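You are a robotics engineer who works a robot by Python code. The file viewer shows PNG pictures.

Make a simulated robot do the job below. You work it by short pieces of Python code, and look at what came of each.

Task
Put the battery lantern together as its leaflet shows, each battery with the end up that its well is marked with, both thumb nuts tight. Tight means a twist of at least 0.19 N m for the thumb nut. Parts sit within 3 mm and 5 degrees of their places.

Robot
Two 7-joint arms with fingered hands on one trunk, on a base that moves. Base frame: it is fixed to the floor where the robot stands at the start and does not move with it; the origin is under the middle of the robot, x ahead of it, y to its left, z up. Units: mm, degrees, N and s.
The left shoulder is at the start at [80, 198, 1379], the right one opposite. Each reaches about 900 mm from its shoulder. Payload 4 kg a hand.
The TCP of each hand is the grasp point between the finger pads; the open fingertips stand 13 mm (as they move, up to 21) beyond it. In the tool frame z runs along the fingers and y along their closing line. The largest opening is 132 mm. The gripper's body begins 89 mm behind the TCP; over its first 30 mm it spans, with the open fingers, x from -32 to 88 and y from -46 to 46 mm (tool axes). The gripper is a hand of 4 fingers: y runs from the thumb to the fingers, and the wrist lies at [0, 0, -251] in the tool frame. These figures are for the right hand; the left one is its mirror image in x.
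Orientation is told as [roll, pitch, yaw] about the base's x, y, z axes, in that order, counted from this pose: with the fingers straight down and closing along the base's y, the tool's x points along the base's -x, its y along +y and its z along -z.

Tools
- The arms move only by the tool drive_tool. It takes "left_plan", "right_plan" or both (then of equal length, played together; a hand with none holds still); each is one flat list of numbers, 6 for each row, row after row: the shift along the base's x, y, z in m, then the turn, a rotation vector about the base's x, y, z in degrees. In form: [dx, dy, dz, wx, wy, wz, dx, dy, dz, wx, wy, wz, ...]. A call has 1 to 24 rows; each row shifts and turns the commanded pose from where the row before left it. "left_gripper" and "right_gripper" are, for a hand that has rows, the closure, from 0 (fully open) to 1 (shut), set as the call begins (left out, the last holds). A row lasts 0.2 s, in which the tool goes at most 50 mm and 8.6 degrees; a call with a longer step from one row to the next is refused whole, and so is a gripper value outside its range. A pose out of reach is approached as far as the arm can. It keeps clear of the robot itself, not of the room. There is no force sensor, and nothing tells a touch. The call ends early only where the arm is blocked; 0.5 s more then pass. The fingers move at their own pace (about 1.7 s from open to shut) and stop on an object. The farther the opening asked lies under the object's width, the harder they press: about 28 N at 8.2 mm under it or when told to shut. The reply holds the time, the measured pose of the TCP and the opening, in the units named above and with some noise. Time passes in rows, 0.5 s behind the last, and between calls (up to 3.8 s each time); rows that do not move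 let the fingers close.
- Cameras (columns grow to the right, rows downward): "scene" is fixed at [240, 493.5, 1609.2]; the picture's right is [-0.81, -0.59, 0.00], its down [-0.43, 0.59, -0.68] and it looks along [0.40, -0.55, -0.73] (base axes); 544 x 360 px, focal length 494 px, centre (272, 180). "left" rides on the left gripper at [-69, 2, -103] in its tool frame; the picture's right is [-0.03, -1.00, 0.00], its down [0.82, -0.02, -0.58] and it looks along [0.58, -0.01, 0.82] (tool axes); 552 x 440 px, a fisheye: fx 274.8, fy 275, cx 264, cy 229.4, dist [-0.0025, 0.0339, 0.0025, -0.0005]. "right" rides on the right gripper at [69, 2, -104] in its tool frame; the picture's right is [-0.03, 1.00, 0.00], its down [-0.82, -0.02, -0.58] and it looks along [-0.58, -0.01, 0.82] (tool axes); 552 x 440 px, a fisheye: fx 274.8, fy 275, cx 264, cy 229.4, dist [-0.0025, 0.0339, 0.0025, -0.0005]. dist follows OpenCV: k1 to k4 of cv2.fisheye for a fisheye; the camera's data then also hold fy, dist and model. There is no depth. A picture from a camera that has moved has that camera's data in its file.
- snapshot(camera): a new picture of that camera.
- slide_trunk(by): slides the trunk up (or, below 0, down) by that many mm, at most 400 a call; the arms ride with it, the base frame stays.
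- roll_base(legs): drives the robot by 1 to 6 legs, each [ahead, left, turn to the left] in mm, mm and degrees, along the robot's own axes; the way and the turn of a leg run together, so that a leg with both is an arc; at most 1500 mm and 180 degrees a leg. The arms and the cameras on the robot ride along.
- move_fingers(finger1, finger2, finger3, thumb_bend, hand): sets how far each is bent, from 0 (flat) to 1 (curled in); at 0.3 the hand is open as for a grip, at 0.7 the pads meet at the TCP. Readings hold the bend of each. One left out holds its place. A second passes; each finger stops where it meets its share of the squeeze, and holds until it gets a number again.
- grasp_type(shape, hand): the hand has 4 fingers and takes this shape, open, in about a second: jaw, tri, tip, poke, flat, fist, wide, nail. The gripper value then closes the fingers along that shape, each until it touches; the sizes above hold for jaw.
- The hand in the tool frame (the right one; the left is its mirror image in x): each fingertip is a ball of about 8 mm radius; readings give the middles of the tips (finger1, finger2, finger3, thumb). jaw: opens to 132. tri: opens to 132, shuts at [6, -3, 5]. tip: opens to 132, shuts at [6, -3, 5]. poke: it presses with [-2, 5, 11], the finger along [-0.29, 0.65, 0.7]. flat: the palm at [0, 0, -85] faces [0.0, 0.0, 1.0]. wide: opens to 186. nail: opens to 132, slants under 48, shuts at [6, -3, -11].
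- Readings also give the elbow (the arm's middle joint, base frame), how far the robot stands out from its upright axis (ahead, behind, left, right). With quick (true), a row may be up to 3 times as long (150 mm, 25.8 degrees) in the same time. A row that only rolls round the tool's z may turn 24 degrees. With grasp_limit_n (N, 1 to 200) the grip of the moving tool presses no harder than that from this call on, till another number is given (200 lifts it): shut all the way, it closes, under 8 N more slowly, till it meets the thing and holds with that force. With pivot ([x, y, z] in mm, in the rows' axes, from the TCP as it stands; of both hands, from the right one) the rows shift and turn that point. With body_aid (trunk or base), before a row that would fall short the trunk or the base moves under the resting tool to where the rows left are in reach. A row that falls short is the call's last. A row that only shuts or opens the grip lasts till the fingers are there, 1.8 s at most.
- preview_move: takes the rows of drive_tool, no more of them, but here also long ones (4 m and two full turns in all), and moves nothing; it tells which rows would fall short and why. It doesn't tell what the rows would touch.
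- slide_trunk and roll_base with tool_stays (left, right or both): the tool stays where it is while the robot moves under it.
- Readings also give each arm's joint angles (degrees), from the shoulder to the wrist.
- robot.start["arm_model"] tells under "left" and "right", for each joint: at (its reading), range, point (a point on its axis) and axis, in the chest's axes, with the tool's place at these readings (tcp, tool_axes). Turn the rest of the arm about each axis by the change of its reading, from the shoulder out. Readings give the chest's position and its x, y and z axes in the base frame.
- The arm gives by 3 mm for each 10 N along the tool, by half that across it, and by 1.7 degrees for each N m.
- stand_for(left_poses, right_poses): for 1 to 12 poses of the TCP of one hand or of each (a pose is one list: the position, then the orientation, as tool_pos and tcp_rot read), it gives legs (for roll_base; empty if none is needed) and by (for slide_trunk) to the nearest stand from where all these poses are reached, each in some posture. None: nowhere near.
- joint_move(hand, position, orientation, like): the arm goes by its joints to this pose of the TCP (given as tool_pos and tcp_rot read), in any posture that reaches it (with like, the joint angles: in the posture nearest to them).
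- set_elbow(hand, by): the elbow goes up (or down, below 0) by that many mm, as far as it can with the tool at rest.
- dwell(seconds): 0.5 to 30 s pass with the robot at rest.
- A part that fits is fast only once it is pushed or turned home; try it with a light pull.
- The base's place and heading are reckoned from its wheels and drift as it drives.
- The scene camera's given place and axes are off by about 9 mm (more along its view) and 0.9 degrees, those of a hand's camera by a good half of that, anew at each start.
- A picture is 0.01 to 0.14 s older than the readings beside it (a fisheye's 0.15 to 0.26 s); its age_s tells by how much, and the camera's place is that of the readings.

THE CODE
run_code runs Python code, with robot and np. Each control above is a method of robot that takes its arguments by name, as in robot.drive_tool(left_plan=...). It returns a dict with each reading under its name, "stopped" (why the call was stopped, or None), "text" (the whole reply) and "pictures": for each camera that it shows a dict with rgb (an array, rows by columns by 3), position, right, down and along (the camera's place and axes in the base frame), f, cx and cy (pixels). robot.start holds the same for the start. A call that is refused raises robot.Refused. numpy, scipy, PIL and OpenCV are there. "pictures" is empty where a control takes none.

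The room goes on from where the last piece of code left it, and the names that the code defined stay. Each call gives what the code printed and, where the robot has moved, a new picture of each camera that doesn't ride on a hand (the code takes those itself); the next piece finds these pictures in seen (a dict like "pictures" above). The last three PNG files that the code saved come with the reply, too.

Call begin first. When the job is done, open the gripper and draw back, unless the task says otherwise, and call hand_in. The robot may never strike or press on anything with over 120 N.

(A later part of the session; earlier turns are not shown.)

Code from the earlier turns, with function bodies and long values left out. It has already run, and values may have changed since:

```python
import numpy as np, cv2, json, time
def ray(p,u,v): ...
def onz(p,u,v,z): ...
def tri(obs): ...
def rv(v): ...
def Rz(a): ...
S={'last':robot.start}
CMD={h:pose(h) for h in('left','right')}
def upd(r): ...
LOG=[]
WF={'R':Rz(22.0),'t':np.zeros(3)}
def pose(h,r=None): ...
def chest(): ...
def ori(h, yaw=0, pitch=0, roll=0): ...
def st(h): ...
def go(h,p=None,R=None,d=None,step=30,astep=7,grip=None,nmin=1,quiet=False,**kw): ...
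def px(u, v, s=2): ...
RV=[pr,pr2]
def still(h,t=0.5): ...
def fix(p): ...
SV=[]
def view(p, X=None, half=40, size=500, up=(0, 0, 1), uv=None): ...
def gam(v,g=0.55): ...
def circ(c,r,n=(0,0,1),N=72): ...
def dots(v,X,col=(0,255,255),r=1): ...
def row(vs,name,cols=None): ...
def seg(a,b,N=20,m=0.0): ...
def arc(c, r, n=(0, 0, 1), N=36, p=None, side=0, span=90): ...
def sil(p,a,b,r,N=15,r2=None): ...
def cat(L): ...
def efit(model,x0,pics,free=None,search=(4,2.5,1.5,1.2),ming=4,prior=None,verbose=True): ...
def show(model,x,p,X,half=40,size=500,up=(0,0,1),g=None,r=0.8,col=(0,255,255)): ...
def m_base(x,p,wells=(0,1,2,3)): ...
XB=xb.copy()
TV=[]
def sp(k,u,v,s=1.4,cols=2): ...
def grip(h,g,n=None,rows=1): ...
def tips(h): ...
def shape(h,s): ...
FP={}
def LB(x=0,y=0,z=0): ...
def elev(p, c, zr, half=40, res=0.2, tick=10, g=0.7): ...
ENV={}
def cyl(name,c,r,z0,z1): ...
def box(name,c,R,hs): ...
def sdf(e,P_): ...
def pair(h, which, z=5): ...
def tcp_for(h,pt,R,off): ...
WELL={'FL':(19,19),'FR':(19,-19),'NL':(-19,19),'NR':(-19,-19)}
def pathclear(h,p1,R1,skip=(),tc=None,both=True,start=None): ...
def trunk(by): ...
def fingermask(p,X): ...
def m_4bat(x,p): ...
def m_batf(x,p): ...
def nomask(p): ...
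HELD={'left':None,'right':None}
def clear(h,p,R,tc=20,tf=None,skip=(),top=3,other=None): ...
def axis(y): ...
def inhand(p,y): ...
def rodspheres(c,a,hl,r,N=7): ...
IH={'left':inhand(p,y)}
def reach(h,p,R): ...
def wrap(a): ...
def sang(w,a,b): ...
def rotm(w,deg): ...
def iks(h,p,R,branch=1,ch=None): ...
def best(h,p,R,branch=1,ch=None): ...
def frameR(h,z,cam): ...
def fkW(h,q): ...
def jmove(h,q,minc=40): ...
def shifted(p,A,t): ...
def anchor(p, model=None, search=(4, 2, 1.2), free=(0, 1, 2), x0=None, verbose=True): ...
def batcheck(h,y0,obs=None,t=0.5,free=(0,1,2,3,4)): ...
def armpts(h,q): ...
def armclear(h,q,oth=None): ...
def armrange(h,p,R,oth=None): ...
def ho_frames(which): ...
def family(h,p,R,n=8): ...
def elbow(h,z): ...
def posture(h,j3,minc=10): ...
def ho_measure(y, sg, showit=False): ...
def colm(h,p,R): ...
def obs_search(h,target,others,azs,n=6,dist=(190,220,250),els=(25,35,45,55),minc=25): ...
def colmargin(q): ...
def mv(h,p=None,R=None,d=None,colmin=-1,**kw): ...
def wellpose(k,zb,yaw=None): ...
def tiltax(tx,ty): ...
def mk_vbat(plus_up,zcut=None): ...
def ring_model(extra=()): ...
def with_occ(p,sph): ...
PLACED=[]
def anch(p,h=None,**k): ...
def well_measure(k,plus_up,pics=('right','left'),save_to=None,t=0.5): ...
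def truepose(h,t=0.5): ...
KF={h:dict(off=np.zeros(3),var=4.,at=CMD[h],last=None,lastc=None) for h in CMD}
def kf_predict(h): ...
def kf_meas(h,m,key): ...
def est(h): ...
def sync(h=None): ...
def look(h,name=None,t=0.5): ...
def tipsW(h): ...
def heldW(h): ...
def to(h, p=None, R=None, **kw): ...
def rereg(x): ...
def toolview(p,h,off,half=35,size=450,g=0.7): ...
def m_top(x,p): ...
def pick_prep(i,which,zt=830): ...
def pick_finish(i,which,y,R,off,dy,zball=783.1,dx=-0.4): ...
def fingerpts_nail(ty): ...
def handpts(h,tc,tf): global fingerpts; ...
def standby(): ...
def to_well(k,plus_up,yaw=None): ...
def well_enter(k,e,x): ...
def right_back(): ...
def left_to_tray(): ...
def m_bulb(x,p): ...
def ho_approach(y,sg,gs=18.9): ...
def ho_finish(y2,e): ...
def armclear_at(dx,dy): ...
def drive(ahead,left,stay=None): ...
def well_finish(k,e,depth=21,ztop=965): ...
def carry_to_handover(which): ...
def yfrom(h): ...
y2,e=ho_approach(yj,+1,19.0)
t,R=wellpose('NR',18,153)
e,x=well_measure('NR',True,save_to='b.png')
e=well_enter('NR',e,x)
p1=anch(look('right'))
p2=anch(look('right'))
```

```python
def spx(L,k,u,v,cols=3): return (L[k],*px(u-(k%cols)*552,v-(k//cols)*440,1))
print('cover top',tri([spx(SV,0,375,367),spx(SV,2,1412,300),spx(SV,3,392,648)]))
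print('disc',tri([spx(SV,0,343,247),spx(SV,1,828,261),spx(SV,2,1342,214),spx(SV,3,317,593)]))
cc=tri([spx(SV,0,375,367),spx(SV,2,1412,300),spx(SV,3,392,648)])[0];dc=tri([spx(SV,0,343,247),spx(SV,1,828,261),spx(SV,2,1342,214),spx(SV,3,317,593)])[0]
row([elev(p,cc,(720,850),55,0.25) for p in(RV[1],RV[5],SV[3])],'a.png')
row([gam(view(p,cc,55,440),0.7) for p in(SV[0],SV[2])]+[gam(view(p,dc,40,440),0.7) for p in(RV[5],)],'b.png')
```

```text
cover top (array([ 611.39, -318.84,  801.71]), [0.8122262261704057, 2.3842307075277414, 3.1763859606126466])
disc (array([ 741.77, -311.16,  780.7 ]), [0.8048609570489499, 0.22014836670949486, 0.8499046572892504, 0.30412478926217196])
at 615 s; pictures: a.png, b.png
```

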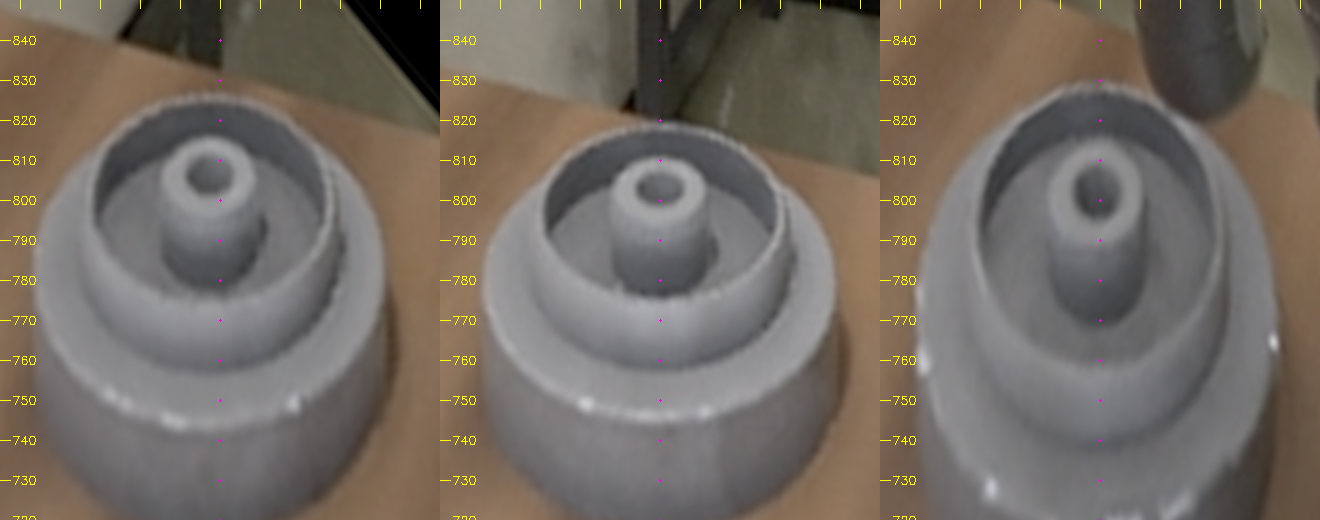

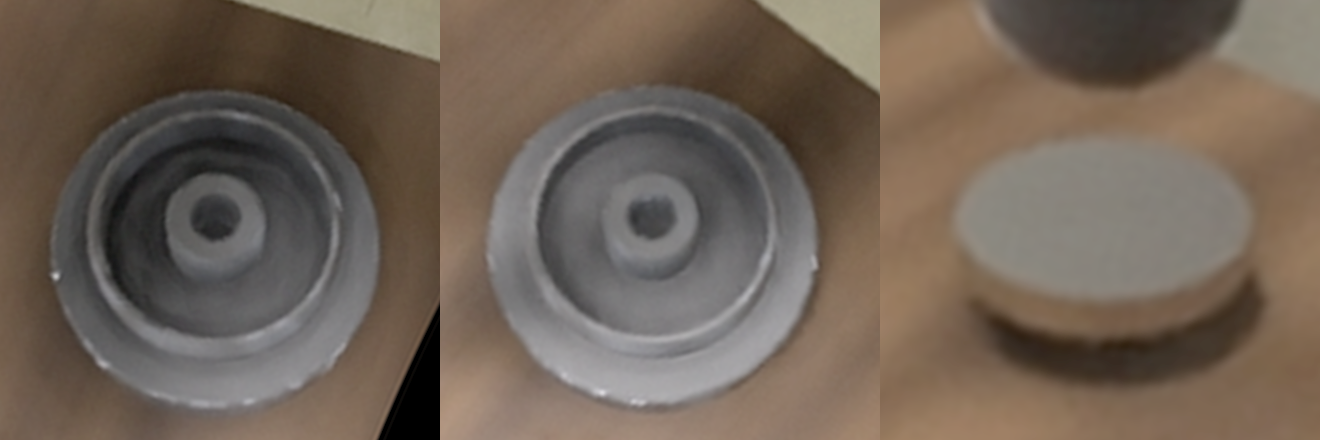

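```python
def m_cover(x,p):
    cx,cy,z0,r1,h1,r2,h2,r2i,r3,h3,r4=x[:11];a=tiltax(*x[11:13]);b=np.array([cx,cy,z0])
    L=[arc(b+a*h1,r1,a,30,p,-1,95),arc(b+a*h2,r2i,a,24,p,-1,80),arc(b+a*h3,r3,a,16,p,-1,90),arc(b+a*h3,r4,a,16)]
    d=p['position']-b;d=d-a*(d@a)
    if np.linalg.norm(d)>r1+8: L+=[arc(b,r1,a,24,p,1,np.degrees(np.arccos(r1/np.linalg.norm(d)))-5),arc(b+a*h1,r1,a,16,p,1,60)]
    else: L+=[arc(b+a*h1,r1,a,24,p,1,80)]
    return L
pics=[SV[0],SV[2],SV[3],RV[5],RV[3]]
xc=efit(m_cover,[611.4,-318.8,760,43.5,26,32,38.5,29,11.7,43,5.5,0,0],pics,free=[0,1,2],search=(4,3,2))
xc=efit(m_cover,xc,pics,free=[0,1,2,3,4,6,7,8,9,10],search=(3,2,1.5,1.2))
row([show(m_cover,xc,p,xc[:3]+[0,0,25],55,400,g=0.7) for p in pics[:4]],'a.png')
cyl('cover',xc[:2],44,760,803);cyl('disc',dc,27,760,782)
mv('right',[680,200,990],[0,0],quiet=True);mv('right',[720,-50,990],[0,0]);mv('right',[700,-260,950],[-30,0])
```

```text
fit [ 612.43 -317.78  760.18   43.5    26.     32.     38.5    29.     11.7    43.      5.5     0.      0.  ] | sd [0.05 0.07 0.11] | med [0.61, 0.48, 0.44, 0.6, 0.69] n [124, 126, 116, 126, 97]
fit [ 612.53 -318.55  759.63   44.25   24.     32.     37.3    30.1    11.81   42.84    5.88    0.      0.  ] | sd [0.06 0.08 0.28 0.06 0.32 0.46 0.19 0.13 0.32 0.1 ] | med [0.23, 0.44, 0.36, 0.43, 0.53] n [121, 115, 116, 122, 77]
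Traceback (most recent call last):
  File "code104", line 14, in <module>
    mv('right',[680,200,990],[0,0],quiet=True);mv('right',[720,-50,990],[0,0]);mv('right',[700,-260,950],[-30,0])
                                               ~~^^^^^^^^^^^^^^^^^^^^^^^^^^^^^
  File "code72", line 12, in mv
    if len(q) and colmargin(q).min()<colmin: raise RuntimeError('column %s at %.2f'%(q[colmargin(q).argmin()].round(),s))
                                             ^^^^^^^^^^^^^^^^^^^^^^^^^^^^^^^^^^^^^^^^^^^^^^^^^^^^^^^^^^^^^^^^^^^^^^^^^^^^
RuntimeError: column [  13.  -45.   94.   60.   56. -142.  -47.] at 0.88
at 617 s; pictures: scene, a.png
```

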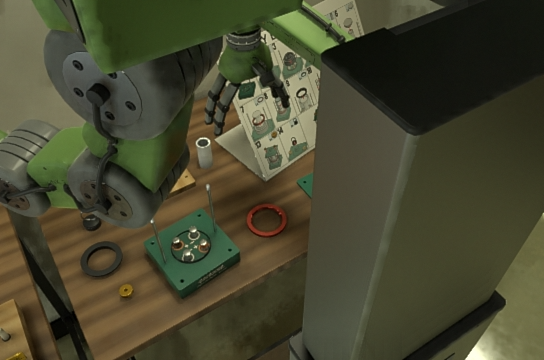

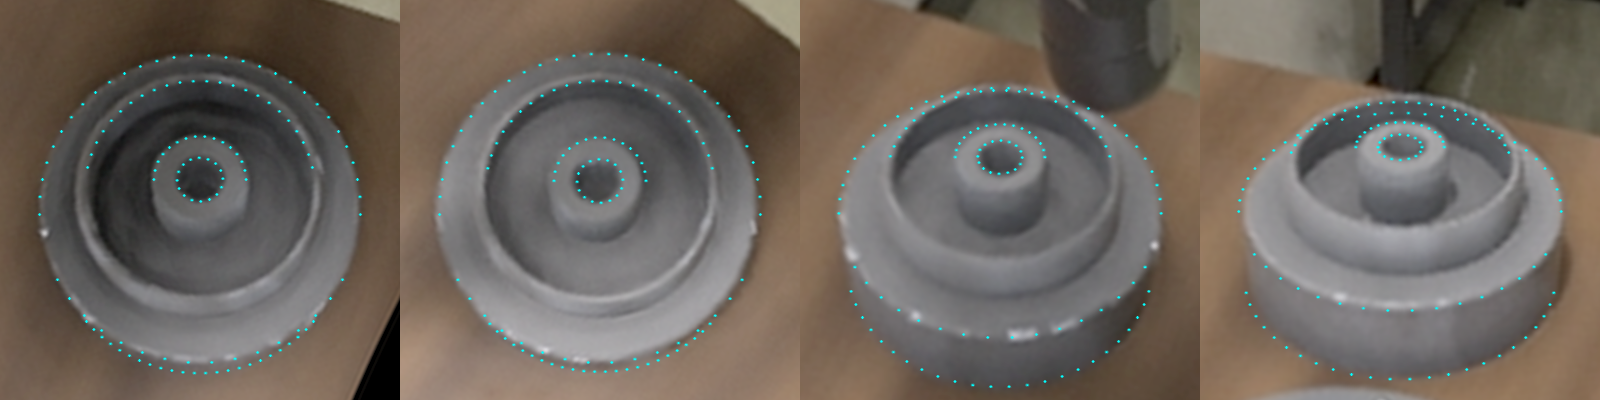

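```python
pf,tp,_=FP['jaw',0.9];vf=view(pf,tp[0]+[0,0,40],90,450)
b,e_=tri([(vf,210,386),(fix(LOG[0]),*px(100,430))]);print(b,e_)
o,d=ray(vf,212,205);s=np.hypot(*(b-o)[:2])/np.hypot(*d[:2]);print('tip',o+d*s)
cyl('nrod',b,15,760,(o+d*s)[2]+10);box('ntable',[760,1150,775],np.eye(3),[275,500,45])
print(chest()[0]);st('left');st('right')
```

```text
[646.51 921.21 756.05] [13.665465221949175, 13.665465221949267]
tip [ 641.54  921.14 1001.82]
[ 312.11  251.47 1370.9 ]
left pos [789.44 720.99 951.3 ] ypr [-100.21   10.     -0.1 ] err [-0.56  0.99  1.3 ] open 131.5 q [37, 17, 41, 47, 67, -148, -165] t 616.9
right pos [678.7  199.75 989.8 ] ypr [0.09 0.1  0.1 ] err [-1.3  -0.25 -0.2 ] open 131.9 q [-26, -45, 90, 67, 59, -146, -4] t 616.9
at 617 s; pictures: none, as the robot has not moved
```

```python
_drive=drive
def drive(ahead,left,stay=None):
    if not stay:
        for h in('left','right'):
            c=pathclear(h,CMD[h][0]+[ahead,left,0],CMD[h][1],both=False)
            c0=S['last']['chest position'];keep=list(c0);ca=[]
            for s in(0.33,0.66,1):
                S['last']['chest position']=list(np.array(keep)+WF['R'].T@[ahead*s,left*s,0]);A=armpts(h,S['last'][h+'_joint angles'])
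                ca.append(min((float((sdf(e,A[:,:3])-A[:,3]).min()),k) for k,e in ENV.items()))
            S['last']['chest position']=keep
            if c[0]<20 or min(ca)[0]<20: raise RuntimeError(str((h,c,min(ca))))
    _drive(ahead,left,stay)
mv('left',[790,720,1010],[-95,0])
drive(-150,-230)
mv('right',[620,-150,970],[0,0]);mv('right',[612,-319,880],[0,0])
p=look('right');xc1=efit(m_cover,xc,[p],free=[0,1],search=(10,6,3,1.5));xc1=efit(m_cover,xc1,[p],free=[0,1,2],search=(1.5,1))
row([show(m_cover,xc1,p,xc1[:3]+[0,0,25],80,500,g=0.7)],'a.png')
```

```text
left pos [ 788.1   718.41 1010.9 ] ypr [-95.31  -0.3    0.1 ] err [-1.9  -1.59  0.9 ] open 131.5 q [34, 8, 56, 51, 66, -155, -153] t 617.8
chest [ 158.93   19.87 1370.8 ] []
right pos [ 624.62 -148.83  970.1 ] ypr [-0.21  0.1   0.2 ] err [4.62 1.17 0.1 ] open 131.9 q [-3, -25, 77, 58, 57, -144, -28] t 622.0
right pos [ 616.02 -316.71  879.7 ] ypr [-0.11  0.   -0.1 ] err [ 4.02  2.29 -0.3 ] open 131.9 q [20, -14, 55, 61, 45, -127, -65] t 624.3
fit [ 614.43 -318.8   759.63   44.25   24.     32.     37.3    30.1    11.81   42.84    5.88    0.      0.  ] | sd [0.06 0.07] | med [0.39] n [120]
fit [ 614.02 -318.72  760.64   44.25   24.     32.     37.3    30.1    11.81   42.84    5.88    0.      0.  ] | sd [0.08 0.07 0.21] | med [0.22] n [118]
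at 625 s; pictures: scene, a.png
```

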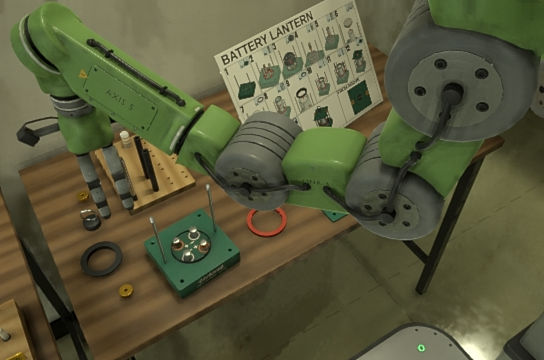

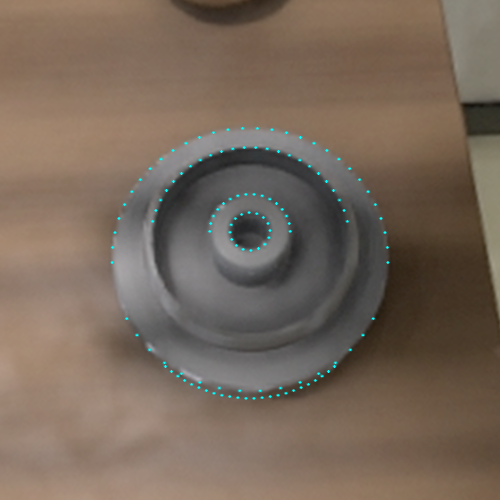

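```python
def _drive(ahead,left,stay=None):
    kw={'tool_stays':stay} if stay else {}
    r=upd(robot.roll_base(legs=[[float(ahead),float(left),0]],**kw));still('left',1.0);sync()
    for h in KF: KF[h]['var']=4.
    print('chest',chest()[0],[l for l in r['text'].split('\n') if 'short' in l or 'bump' in l or 'stop' in l])
KF['right']['var']=4.;KF['right']['last']=None;KF['right']['lastc']=None
grip('right',0.2)
to('right',[*xc1[:2],830],[0,0],skip=['cover'])
p=look('right');xc1=efit(m_cover,xc1,[p],free=[0,1,2],search=(4,2,1.2),prior={2:(760,0.7)})
to('right',[*xc1[:2],xc1[2]+22],[0,0],skip=['cover'],minc=3,step=12)
p=look('right');xc1=efit(m_cover,xc1,[p],free=[0,1,2],search=(3,2,1.2),prior={2:(xc1[2],0.7)});print('cover-tcp',xc1[:3]-p['tcp'][0])
r=grip('right',1,12);still('right');print(tips('right').tolist())
go('right',d=[0,0,15],step=5)
p2=look('right');xc2=efit(m_cover,xc1+np.r_[0,0,15,[0]*10],[p2],free=[0,1,2,11,12],search=(3,2,1.2),prior={2:(xc1[2]+15,0.7)});print('cover-tcp',xc2[:3]-p2['tcp'][0])
row([show(m_cover,xc1,p,xc1[:3]+[0,0,25],60,500,g=0.7),show(m_cover,xc2,p2,xc2[:3]+[0,0,25],60,500,g=0.7)],'a.png')
```

```text
right pos [ 614.24 -318.72  829.  ] ypr [-0.11 -0.1  -0.1 ] err [ 4.02  2.47 -1.01] open 105.8 q [21, -12, 48, 58, 38, -115, -72] t 627.2
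fit [ 615.02 -318.46  760.79   44.25   24.     32.     37.3    30.1    11.81   42.84    5.88    0.      0.  ] | sd [0.07 0.06 0.13] | med [0.23] n [114]
  clearance (9.7, 'table', 'camfing', np.float64(1.0))
right pos [ 615.35 -318.81  782.4 ] ypr [-0.11  0.   -0.1 ] err [ 4.35  2.02 -0.74] open 105.8 q [21, -8, 42, 52, 32, -104, -78] t 628.8
fit [ 615.47 -318.05  760.19   44.25   24.     32.     37.3    30.1    11.81   42.84    5.88    0.      0.  ] | sd [0.05 0.04 0.08] | med [0.31] n [115]
cover-tcp [  0.51   0.34 -23.05]
[[18.5, 44.0, 4.4], [-17.5, 44.5, 4.7], [-17.4, -45.6, 4.8], [19.0, -45.8, 5.6]]
right pos [ 614.39 -318.01  798.7 ] ypr [-0.11  0.1  -0.1 ] err [3.39 2.82 0.56] open 74.2 q [21, -10, 44, 54, 33, -107, -76] t 632.9
fit [ 614.67 -319.16  775.96   44.25   24.     32.     37.3    30.1    11.81   42.84    5.88   -0.74    0.44] | sd [0.06 0.09 0.08 0.18 0.24] | med [0.27] n [105]
cover-tcp [  0.34  -1.41 -22.68]
at 633 s; pictures: scene, a.png
```

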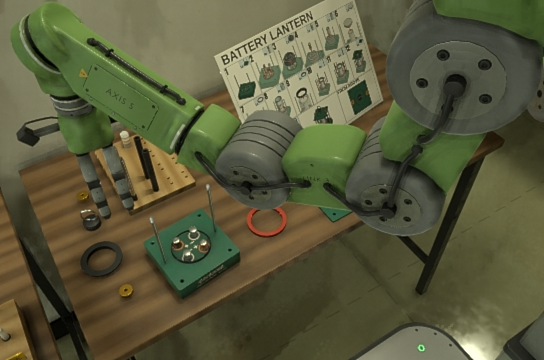

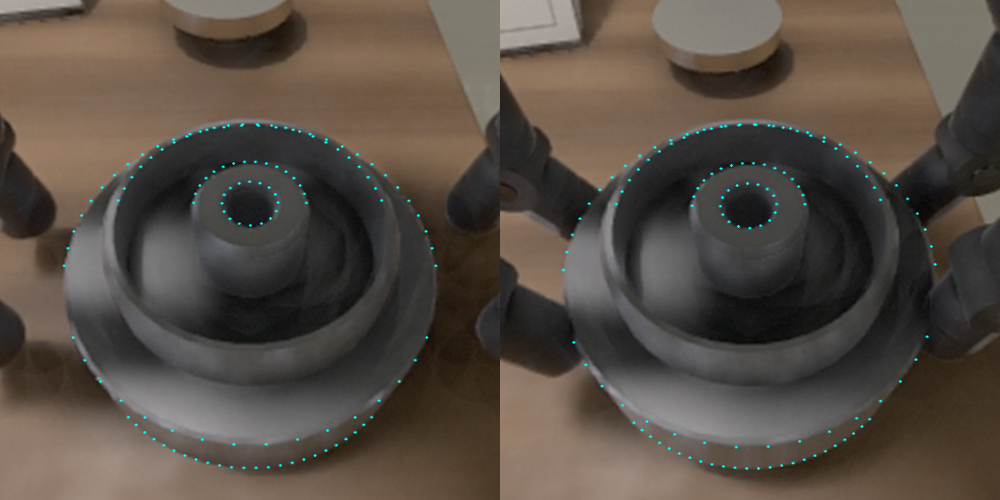

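```python
def discspheres(c,r,rs,N=16,a=(0,0,1)): return np.c_[circ(c,r-rs,a,N),np.full(N,rs)]
def set_held(h,p,b,a,rings):
    # b: bottom centre, a: up axis (work frame); rings: (height, radius, sphere radius)
    t,R=p['tcp'];IH[h]=(R.T@(np.array(b)-t),R.T@np.array(a))
    HELD[h]=np.vstack([discspheres(IH[h][0]+IH[h][1]*z,r,rs,24 if r>2*rs else 1,IH[h][1]) for z,r,rs in rings])
set_held('right',p2,xc2[:3],tiltax(*xc2[11:13]),[(6,44.5,6),(18,44.5,6),(32,32,6),(30,12,12)]);del ENV['cover'];print(IH['right'])
mv('right',[625,-319,900],quiet=True);mv('right',[600,-120,1000],[0,0])
drive(90,230)
RC=ori('right',XB[3]+55);oth=[(LB(0,0,23),RC,45,45),(LB(0,0,120),RC,45,45)]
for yaw in(-90,-70,-60,-50,-40,40,50,60,70,90):
    R=ori('right',XB[3]+yaw);print(yaw,clear('right',LB(0,0,22),R,54,skip=['held','base']+['w'+k for k in WELL],top=1),best('right',LB(0,0,22),R,-1),best('right',LB(0,0,200),R,-1)[0])
res=obs_search('left',LB(0,0,15),oth,(-145,-130,-115,-100,-85),dist=(220,250,280,310,340),els=(15,25,35),minc=20,n=8)
```

```text
(array([-0.34, -1.37, 22.68]), array([ 0.01,  0.01, -1.  ]))
right pos [ 601.25 -117.03 1000.1 ] ypr [-0.21 -0.2  -0.  ] err [1.25 2.97 0.1 ] open 74.1 q [-9, -33, 88, 55, 57, -144, -23] t 636.7
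chest [ 251.41  254.35 1381.4 ] []
-90 [(-7.6, 'tieL', 'bracket')] (43.0, [-53, -8, 51, 45, 34, -107, 80]) 17.6
-70 [(6.5, 'tieL', 'camera')] (43.0, [-53, -8, 51, 45, 34, -107, 60]) 17.6
-60 [(13.8, 'tieL', 'body')] (43.0, [-53, -8, 51, 45, 34, -107, 50]) 17.6
-50 [(8.0, 'tieL', 'body')] (43.0, [-53, -8, 51, 45, 34, -107, 40]) 17.6
-40 [(3.1, 'tieL', 'body')] (43.0, [-53, -8, 51, 45, 34, -107, 30]) 17.6
40 [(3.1, 'tieL', 'body')] (43.0, [-53, -8, 51, 45, 34, -107, -50]) 17.6
50 [(8.0, 'tieL', 'body')] (43.0, [-53, -8, 51, 45, 34, -107, -60]) 17.6
60 [(13.8, 'tieL', 'body')] (43.0, [-53, -8, 51, 45, 34, -107, -70]) 17.6
70 [(6.5, 'tieR', 'camera')] (43.0, [-53, -8, 51, 45, 34, -107, -80]) 17.6
90 [(-7.6, 'tieR', 'bracket')] (43.0, [-53, -8, 51, 45, 34, -107, -100]) 17.6
([631.0, 483.0, 856.0], [-115, 52], 220, 15, np.float64(7.1), np.float64(-0.0), (43.1, 'tieL', 'farfing'), (122.9, 'tieL', 'arm'))
([606.0, 492.0, 879.0], [-100, 64], 220, 15, np.float64(7.4), np.float64(8.4), (30.3, 'ntable', 'camera'), (112.5, 'ntable', 'arm'))
([670.0, 449.0, 851.0], [-145, 30], 220, 25, np.float64(7.6), np.float64(1.3), (24.8, 'rod0', 'camfing'), (119.1, 'rod0', 'arm'))
([653.0, 468.0, 851.0], [-130, 30], 220, 25, np.float64(7.2), np.float64(9.5), (36.4, 'rod0', 'camfing'), (118.4, 'tieL', 'arm'))
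([645.0, 514.0, 840.0], [-115, 40], 250, 15, np.float64(7.8), np.float64(1.8), (43.6, 'nut1', 'camfing'), (142.8, 'tieL', 'arm'))
([663.0, 444.0, 868.0], [-145, 20], 220, 35, np.float64(9.7), np.float64(5.5), (27.4, 'right:farfing', 'farfing'), (109.5, 'tieL', 'arm'))
([634.0, 446.0, 909.0], [-130, 44], 220, 35, np.float64(6.0), np.float64(7.8), (21.2, 'tieL', 'farfing'), (133.7, 'tieL', 'arm'))
([670.0, 489.0, 863.0], [-130, 30], 250, 25, np.float64(6.6), np.float64(5.5), (28.8, 'rod0', 'camfing'), (132.5, 'tieL', 'arm'))
at 640 s; pictures: scene
```

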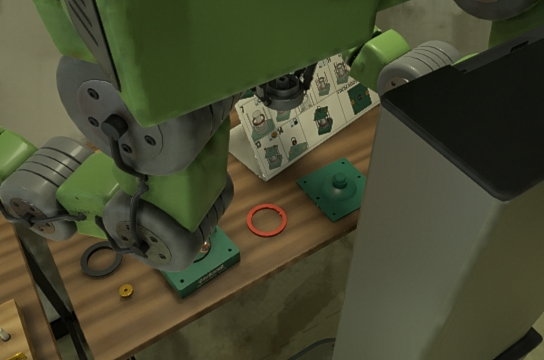

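```python
def m_base2(x,p,wells=()):
    L=m_base(x,p,wells);cx,cy,z,yaw=x[:4];R=Rz(yaw);c=np.array([cx,cy,z])
    for k in range(4):
        Rk=R@Rz(90*k)
        if (p['position']-c)@Rk[:,0]>75: L.append(seg(c+Rk@[70,-60,-36.3],c+Rk@[70,60,-36.3],8))
    return L
mv('left',[690,640,930],[-92,20]);mv('left',[650,600,865],[-92,28])
RC=ori('right',XB[3]+60)
mv('right',[650,280,1000],RC,step=25)
pr=look('right');x1=efit(m_base,XB,[with_occ(pr,np.vstack(PLACED+[heldW('right')]))],free=[0,1,3],search=(10,6,3,1.5))
pl=look('left',t=0);x2=efit(m_base,x1,[with_occ(pl,np.vstack(PLACED))],free=[0,1,3],search=(4,3,1.5))
row([show(m_base,x1,pr,LB(),110,450,g=0.7),show(m_base,x2,pl,LB(),110,450,g=0.7)],'a.png')
```

```text
left pos [690.03 640.44 929.8 ] ypr [-92.01  20.2   -0.2 ] err [ 0.03  0.44 -0.2 ] open 131.5 q [36, -1, 55, 48, 78, -149, -152] t 641.9
left pos [648.07 598.04 863.8 ] ypr [-92.11  27.8   -0.1 ] err [-1.93 -1.96 -1.2 ] open 131.5 q [38, -7, 47, 52, 78, -142, -160] t 643.1
right pos [ 652.26  279.64 1003.1 ] ypr [66.89  0.1  -0.1 ] err [ 2.26 -0.36  3.1 ] open 74.0 q [-34, -23, 80, 56, 60, -148, -61] t 645.6
fit [584.16 395.26 796.5    7.02  19.    11.57   8.47  55.     3.54  70.  ] | sd [0.3  0.23 0.32] | med [0.19] n [39]
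fit [584.56 399.58 796.5    6.91  19.    11.57   8.47  55.     3.54  70.  ] | sd [0.09 0.17 0.12] | med [0.35] n [195]
at 646 s; pictures: scene, a.png
```

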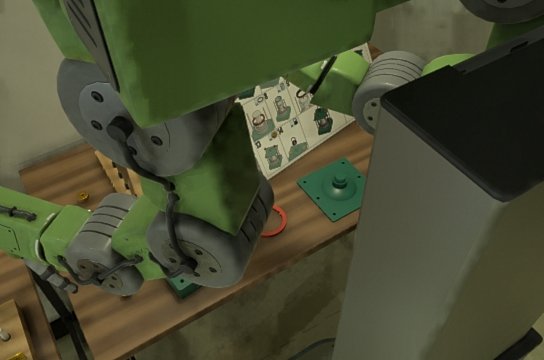

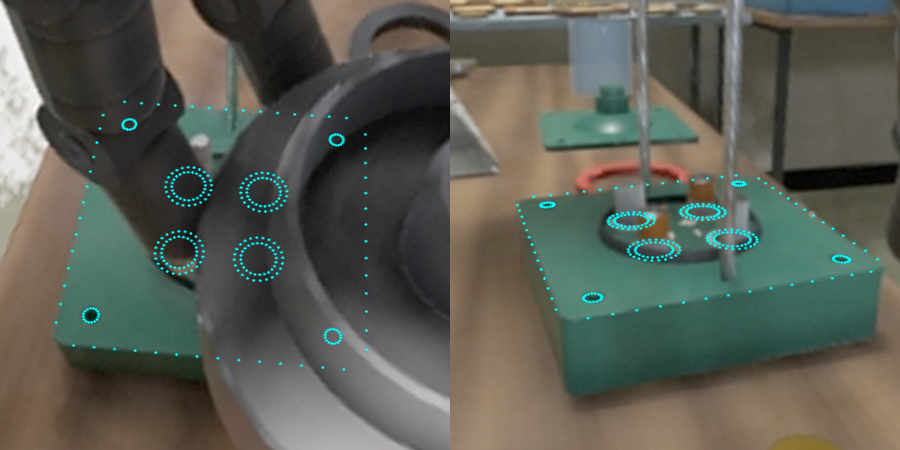

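```python
x1[3]=XB[3];rereg(x1)
def placepose(h,b,R): return np.array(b,float)-R@IH[h][0]
def upright(h,yaw):
    # tool orientation with this yaw that stands the held part's axis upright
    R=ori(h,yaw);a=R@IH[h][1];w=np.cross(a,[0,0,1]);return rv(np.degrees(w))@R
def m_base3(x,p): return m_base2(x,p,())+sum([sil(p,np.array(x[:3])+Rz(x[3])@[0,s,8],np.array(x[:3])+Rz(x[3])@[0,s,120],2.5,10) for s in(58,-58)],[])
def anch2(p,h=None,model=m_base2,zsd=1.0,verbose=True,search=(4,2,1.2)):
    sph=[np.zeros((0,4))]+PLACED
    if h and HELD[h] is not None: sph.append(heldW(h))
    pp=with_occ(p,np.vstack(sph))
    x=efit(model,XB,[pp],free=[0,1,2],search=search,prior={2:(XB[2],zsd),0:(XB[0],3),1:(XB[1],3)},verbose=False)
    q=shifted(p,np.eye(3),XB[:3]-x[:3]);q['bias']=x[:3]-XB[:3];o=S['fit']['obs'][0]
    if verbose: print(p['cam'],'bias',q['bias'],'n',o[3].sum(),'med',np.median(abs(S['fit']['e'][0][o[3]])).round(2))
    return q
RC=upright('right',XB[3]+60)
to('right',placepose('right',LB(0,0,175),RC),RC,step=20)
to('right',placepose('right',LB(0,0,30),RC),RC,step=20,minc=4)
qr=anch2(look('right'),'right');ql=anch2(look('left',t=0),'right',zsd=2)
t,R=qr['tcp'];b=t+R@IH['right'][0];a=R@IH['right'][1];print('pred',b-LB(),a)
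def m_coverside(x,p):
    if p['cam']=='right': return m_cover(x,p)
    b=x[:3];a=tiltax(*x[11:13]);return sil(p,b+a*2,b+a*22,x[3],8)+[arc(b,x[3],a,24,p,1,75)]+sil(p,b+a*27,b+a*36,32.3,4)
xk=efit(m_coverside,np.r_[b,xc[3:11],np.degrees(a[:2])],[qr,ql],free=[0,1,2,11,12],search=(3,2,1.2));print(xk[:3]-LB())
vs=[show(m_coverside,xk,q,LB(0,0,25),100,600,g=0.7) for q in(qr,ql)]
for v,q in zip(vs,(qr,ql)): dots(v,cat(m_base2(XB,q))[0],(255,0,255),0.8)
row(vs,'a.png')
```

```text
right pos [586.12 395.96 991.9 ] ypr [66.89 -0.6   0.1 ] err [ 1.56  1.02 -0.57] open 74.0 q [-52, -13, 77, 46, 55, -142, -48] t 648.2
  clearance (8.4, 'wFL', 'held', np.float64(1.0))
right pos [583.95 395.2  851.  ] ypr [66.99 -0.8   0.4 ] err [0.7  2.05 1.5 ] open 73.6 q [-53, -8, 52, 49, 38, -115, -65] t 650.3
right bias [ 0.01  1.49 -0.21] n 50 med 0.29
left bias [ 0.16  0.94 -2.12] n 107 med 0.23
pred [-0.96 -1.23 32.04] [-0. -0.  1.]
fit [584.81 392.37 828.51  44.25  24.    32.    37.3   30.1   11.81  42.84   5.88   0.18   0.98] | sd [0.07 0.06 0.06 0.13 0.12] | med [0.28, 0.26] n [111, 36]
[-0.99 -1.13 32.01]
at 651 s; pictures: scene, a.png
```

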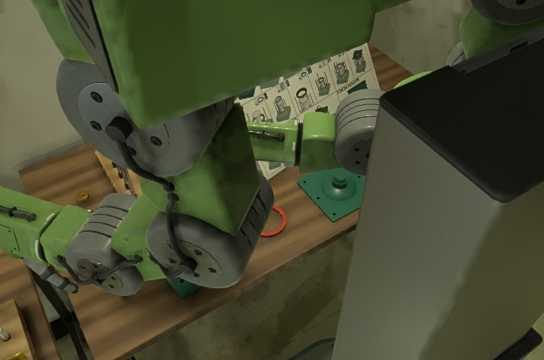

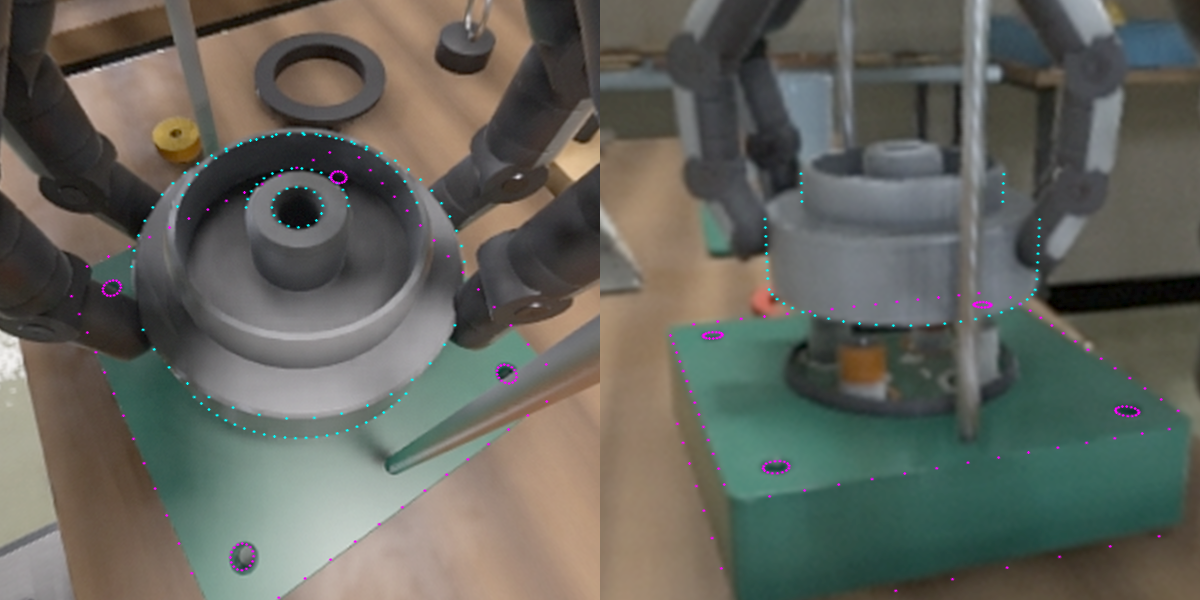

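```python
def m_base2(x,p,wells=()): return m_base(x,p,wells)
def cover_meas(name=None):
    qr=anch2(look('right'),'right',m_base2);ql=anch2(look('left',t=0),'right',m_base2,zsd=2)
    t,R=qr['tcp'];b=t+R@IH['right'][0];a=R@IH['right'][1]
    xk=efit(m_coverside,np.r_[b,xc[3:11],np.degrees(a[:2])],[qr,ql],free=[0,1,2,11,12],search=(3,2,1.2),verbose=False);print('pred',b-LB(),'fit',xk[:3]-LB(),xk[11:13],'cmd z',CMD['right'][0][2].round(1),'read-cmd',pose('right')[0]-CMD['right'][0])
    if name:
        vs=[show(m_coverside,xk,q,LB(0,0,15),80,500,g=0.7) for q in(qr,ql)]
        for v,q in zip(vs,(qr,ql)): dots(v,cat(m_base2(XB,q))[0],(255,0,255),0.8)
        row(vs,name)
    return (b+xk[:3])/2-LB()
go('right',d=[1,1.15,0],quiet=True);go('right',d=[0,0,-23.5],step=6,quiet=True)
e=cover_meas()
go('right',d=[-e[0]*0.8,-e[1]*0.8,0],quiet=True)
go('right',d=[0,0,2-e[2]],step=2,quiet=True)
e=cover_meas('a.png')
```

```text
right bias [-0.64  1.66  0.2 ] n 71 med 0.39
left bias [ 0.2   1.45 -1.76] n 83 med 0.24
pred [ 0.88 -0.73  7.71] fit [ 0.92 -0.68  7.56] [0.13 1.17] cmd z 826.0 read-cmd [1.18 1.49 0.6 ]
right bias [-0.3   1.41 -0.03] n 83 med 0.46
left bias [ 0.06  1.36 -1.87] n 82 med 0.25
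pred [0.05 0.15 1.92] fit [0.17 0.19 1.88] [-0.22  0.92] cmd z 820.4 read-cmd [ 1.18  1.39 -0.47]
at 656 s; pictures: scene, a.png
```

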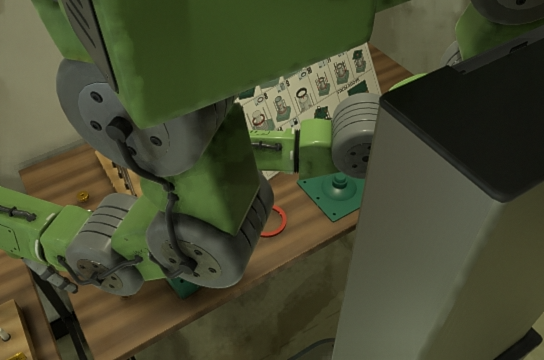

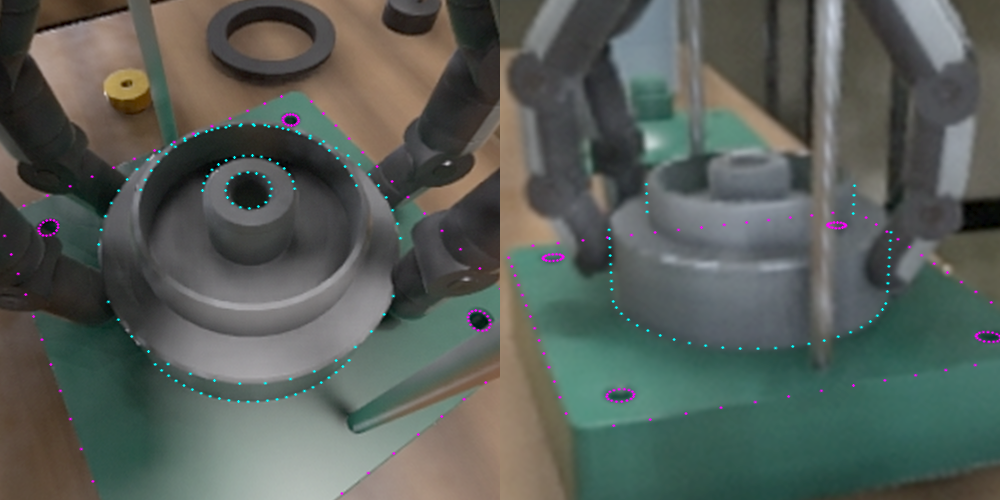

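```python
go('right',d=[0,0,-5],step=2,quiet=True)
e=cover_meas()
grip('right',0.25);HELD['right']=None
e=cover_meas()
mv('right',d=[0,0,40],step=10,minc=0,skip=['w'+k for k in WELL],quiet=True)
qr=anch2(look('right'),'right',m_base2);ql=anch2(look('left',t=0),'right',m_base2,zsd=2)
xk=efit(m_coverside,np.r_[LB(),xc[3:11],0,0],[qr,ql],free=[0,1,2,11,12],search=(3,2,1.2));print(xk[:3]-LB())
row([show(m_coverside,xk,qr,LB(0,0,15),80,500,g=0.7),show(None,xk,ql,LB(0,0,15),80,500,g=0.7)],'a.png')
```

```text
right bias [-0.52  1.6  -2.52] n 81 med 0.41
left bias [ 0.11  0.46 -2.3 ] n 80 med 0.21
pred [ 0.14 -0.19  0.66] fit [ 0.29 -0.1   1.38] [-0.41  0.22] cmd z 815.4 read-cmd [1.25 0.13 3.73]
right bias [-0.11  1.37  0.7 ] n 78 med 0.52
left bias [-0.01  1.54 -1.4 ] n 71 med 0.19
pred [-0.53 -0.15 -2.82] fit [ 0.62  0.43 -3.06] [-0.89  1.44] cmd z 815.4 read-cmd [-0.14  0.11  1.03]
right bias [ 0.22  0.75 -0.49] n 111 med 0.38
left bias [-0.15  0.71 -1.81] n 93 med 0.21
fit [585.95 393.45 797.45  44.25  24.    32.    37.3   30.1   11.81  42.84   5.88  -0.07   0.18] | sd [0.06 0.06 0.08 0.15 0.12] | med [0.16, 0.2] n [121, 45]
[ 0.15 -0.05  0.95]
at 661 s; pictures: scene, a.png
```

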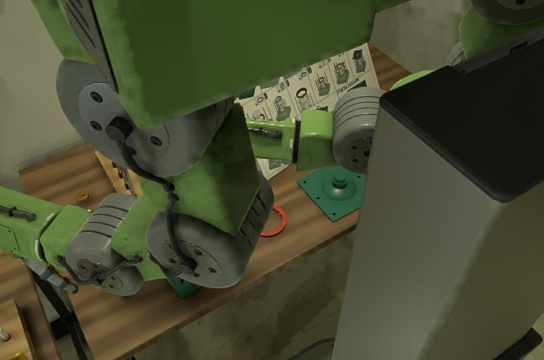

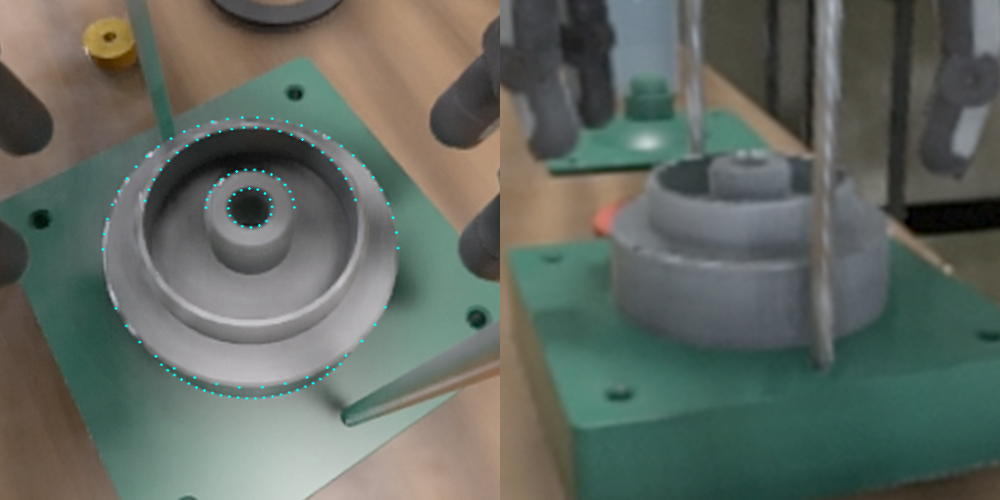

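```python
for k in WELL: ENV.pop('w'+k,None)
cyl('L_cover',LB(),44.3,790,XB[2]+25);cyl('L_collar',LB(),32.5,790,XB[2]+38.5);cyl('L_post',LB(),12,790,XB[2]+43.5)
PLACED[:]=[np.vstack([discspheres(LB(0,0,z),r,rs,24) for z,r,rs in[(6,45.5,7),(18,45.5,7),(32,33,7),(12,32,12)]]+[np.array([[*LB(0,0,25),22]])])]
mv('right',[*CMD['right'][0][:2],985],minc=3,quiet=True);mv('right',[620,220,1000],[0,0],quiet=True)
mv('left',[700,620,940],[-90,10],quiet=True);mv('left',[760,520,1010],[-70,0],quiet=True)
drive(62,0)
mv('left',[900,400,1020],[-60,0],quiet=True)
trunk(1310-chest()[0][2])
bc=np.r_[ENV['bulb'][1],803]
for yaw in(-120,-90,-60,-30,0,30,60,90):
    R=ori('left',yaw);t=tcp_for('left',bc,R,pair('left','cam'));print(yaw,clear('left',t,R,24,skip=['bulb'],top=1),best('left',t,R,-1))
```

```text
chest [ 314.72  253.22 1379.6 ] []
chest [ 316.85  252.46 1312.4 ]
-120 [(6.2, 'rod3', 'camfing')] (7.5, [-8, 43, -5, 56, 38, -114, -165])
-90 [(21.9, 'wall', 'camfing')] (25.0, [-8, 36, 19, 33, 34, -106, -139])
-60 [(9.0, 'rod3', 'camera')] (25.0, [-8, 40, 16, 30, 32, -103, -110])
-30 [(8.7, 'rod3', 'camera')] (25.0, [-7, 44, 8, 33, 32, -103, -81])
0 [(20.6, 'wall', 'block')] (25.0, [-6, 46, 6, 34, 32, -103, -52])
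30 [(7.0, 'rod3', 'camfing')] (25.0, [-5, 43, 11, 32, 32, -103, -23])
60 [(6.2, 'rod3', 'farfing')] (25.0, [-5, 38, 19, 28, 32, -103, 7])
90 [(-0.7, 'rod3', 'farfing')] (25.0, [-5, 34, 22, 32, 34, -106, 38])
at 674 s; pictures: scene
```

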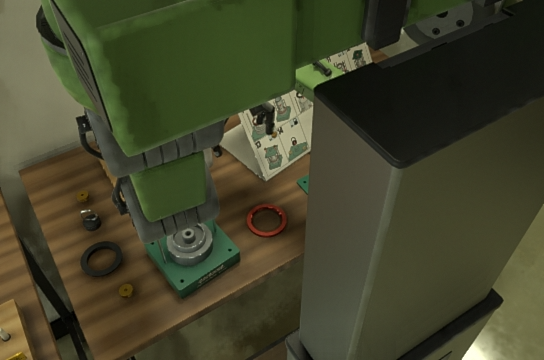

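```python
print('table far edge',onz(*sp(0,400,258),760))
shape('left','jaw');grip('left',0.76)
R=ori('left',-90)
mv('left',[915,375,950],R,quiet=True);p1=look('left')
to('left',tcp_for('left',bc+[0,0,110],R,pair('left','cam')),R,quiet=True)
to('left',tcp_for('left',bc+[0,0,30],R,pair('left','cam')),R);p2=look('left')
def m_bulb(x,p):
    b=np.array(x[:3]);a=tiltax(x[5],x[6]);r=x[3];L=sil(p,b+a*4,b+a*31,r,12)
    for hh in x[7:]: L.append(arc(b+a*hh,r,a,10,p,1,55))
    return L
xb0=[*bc[:2],775,9,0,0,0]
xb1=efit(m_bulb,xb0,[p1,p2],free=[0,1,3],search=(6,3,1.5))
row([elev(p2,xb1[:3],(750,840),22,0.15,5),show(m_bulb,xb1,p1,xb1[:3]+[0,0,20],30,600,g=0.7),show(m_bulb,xb1,p2,xb1[:3]+[0,0,20],30,600,g=0.7)],'a.png')
```

```text
table far edge [1028.35  387.31  760.  ]
left pos [950.56 372.24 837.9 ] ypr [-90.01  -0.2    0.2 ] err [-0.1  -0.69  0.05] open 32.1 q [-8, 32, 27, 31, 36, -111, -135] t 681.5
fit [949.41 395.57 775.     9.06   0.     0.     0.  ] | sd [0.05 0.14 0.05] | med [0.12, 0.13] n [21, 24]
at 682 s; pictures: scene, a.png
```

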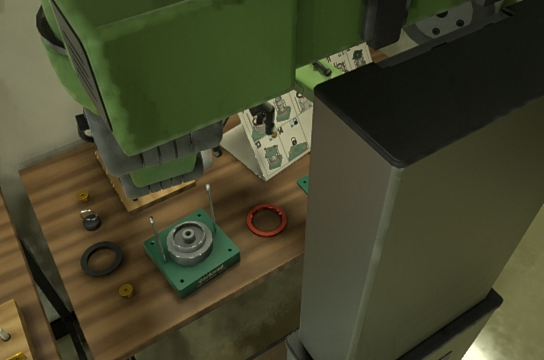

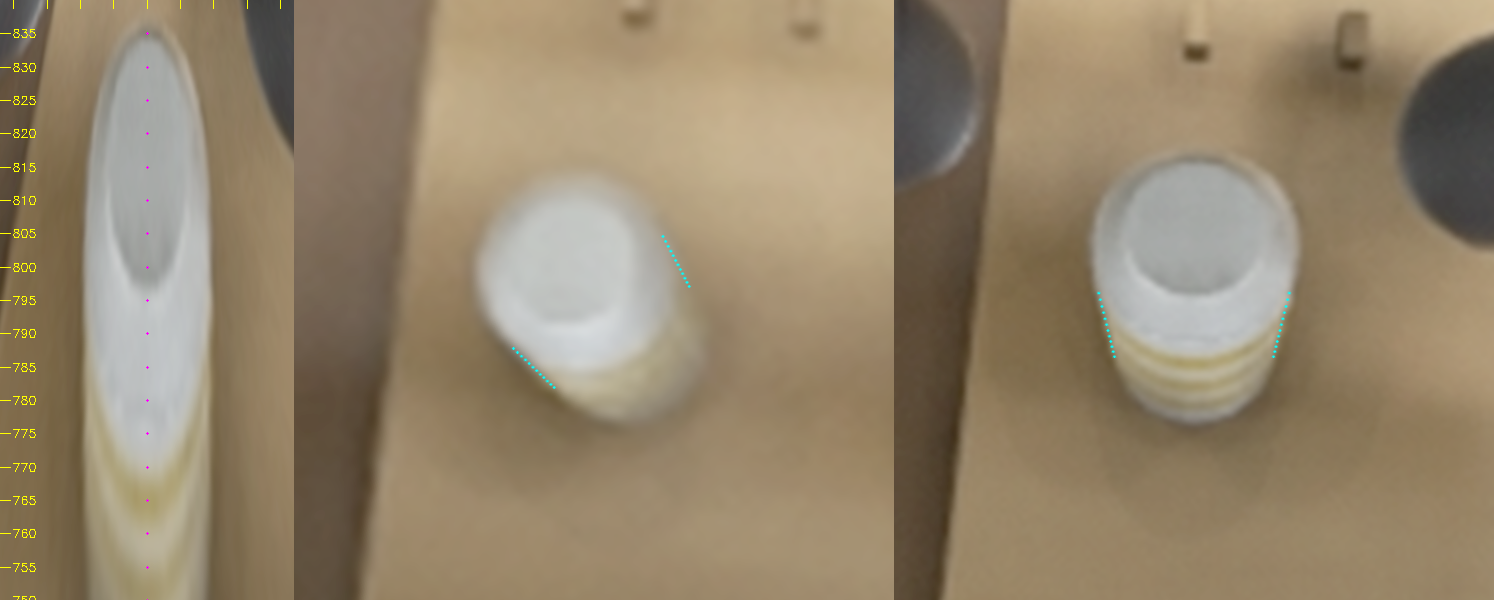

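```python
def m_bulb(x,p):
    b=np.array(x[:3]);a=tiltax(x[6],x[7]);r,ht,rt=x[3:6]
    return sil(p,b+a*3,b+a*34,r,12)+[arc(b,r,a,12,p,1,60),arc(b+a*ht,rt,a,12,p,1,90),arc(b+a*(ht-4),r,a,12,p,-1,85)]
xb1=efit(m_bulb,[949.4,393,775,9.06,41,6.3,0,0],[p1,p2],free=[0,1,3,4,5],search=(4,2.5,1.5,1.2))
row([show(m_bulb,xb1,q,xb1[:3]+[0,0,20],30,400,g=0.7) for q in(p1,p2,TV[2],TV[0])],'a.png')
```

```text
fit [949.37 395.41 775.     9.09  42.67   5.84   0.     0.  ] | sd [0.04 0.13 0.07 0.59 0.08] | med [0.46, 0.15] n [53, 57]
at 682 s; pictures: a.png
```

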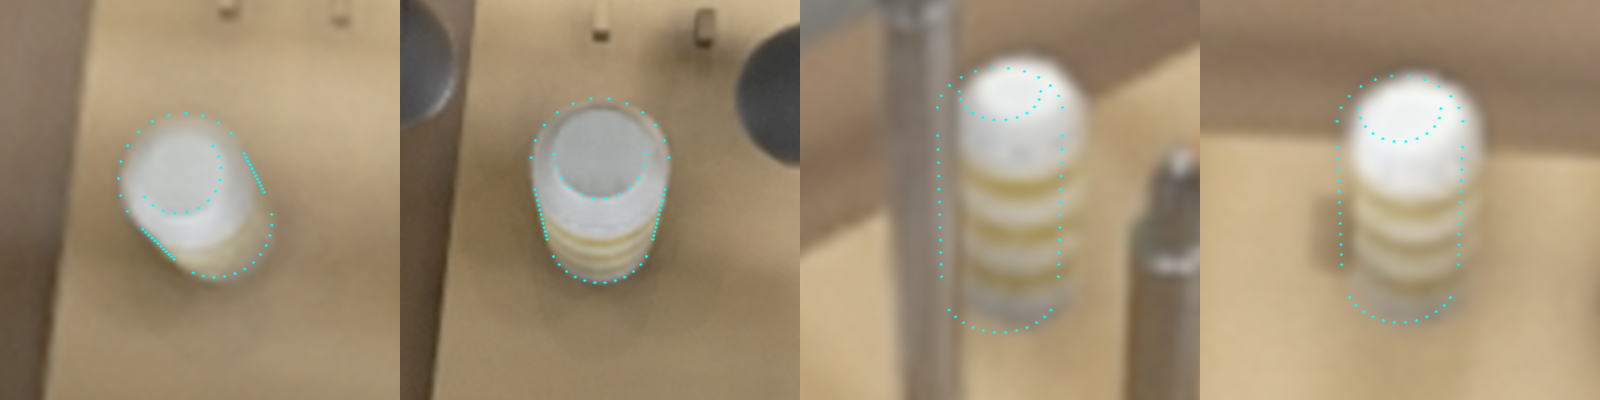

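```python
to('left',tcp_for('left',[xb1[0],xb1[1],812],R,pair('left','cam')),R,skip=['bulb'],step=10,quiet=True)
p=look('left');xb2=efit(m_bulb,xb1,[p],free=[0,1],search=(3,1.5,1.2))
to('left',tcp_for('left',[xb2[0],xb2[1],806],R,pair('left','cam')),R,skip=['bulb'],step=10)
p=look('left');xb2=efit(m_bulb,xb2,[p],free=[0,1],search=(3,1.5,1.2));t,Rt=p['tcp'];print('in tool',Rt.T@(xb2[:3]-t))
grip('left',1,5);still('left');print(tips('left').tolist())
go('left',d=[0,0,30],step=5,quiet=True)
p2=look('left');xb3=efit(m_bulb,xb2+np.r_[0,0,30,[0]*5],[nomask(p2)],free=[0,1,6,7],search=(3,1.5,1.2));t,Rt=p2['tcp'];print('in tool',Rt.T@(xb3[:3]-t))
row([show(m_bulb,xb2,p,xb2[:3]+[0,0,20],35,450,g=0.7),show(m_bulb,xb3,p2,xb3[:3]+[0,0,20],35,450,g=0.7)],'a.png')
```

```text
fit [949.49 395.49 775.     9.09  42.67   5.84   0.     0.  ] | sd [0.04 0.06] | med [0.18] n [57]
left pos [948.89 376.42 811.  ] ypr [-90.01  -0.1    0.1 ] err [-1.3  -1.14 -0.4 ] open 32.1 q [-8, 34, 22, 30, 33, -106, -138] t 684.0
fit [949.51 396.36 775.     9.09  42.67   5.84   0.     0.  ] | sd [0.04 0.05] | med [0.21] n [56]
in tool [-18.77  -0.1   35.94]
[[-18.1, 14.8, 5.1], [18.6, 6.1, 5.0], [18.2, -5.5, 5.1], [-17.5, -15.4, 5.4]]
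fit [950.21 396.88 805.     9.09  42.67   5.84   1.06   0.2 ] | sd [0.06 0.07 0.13 0.12] | med [0.18] n [59]
in tool [-18.78  -0.32  36.  ]
at 689 s; pictures: scene, a.png
```

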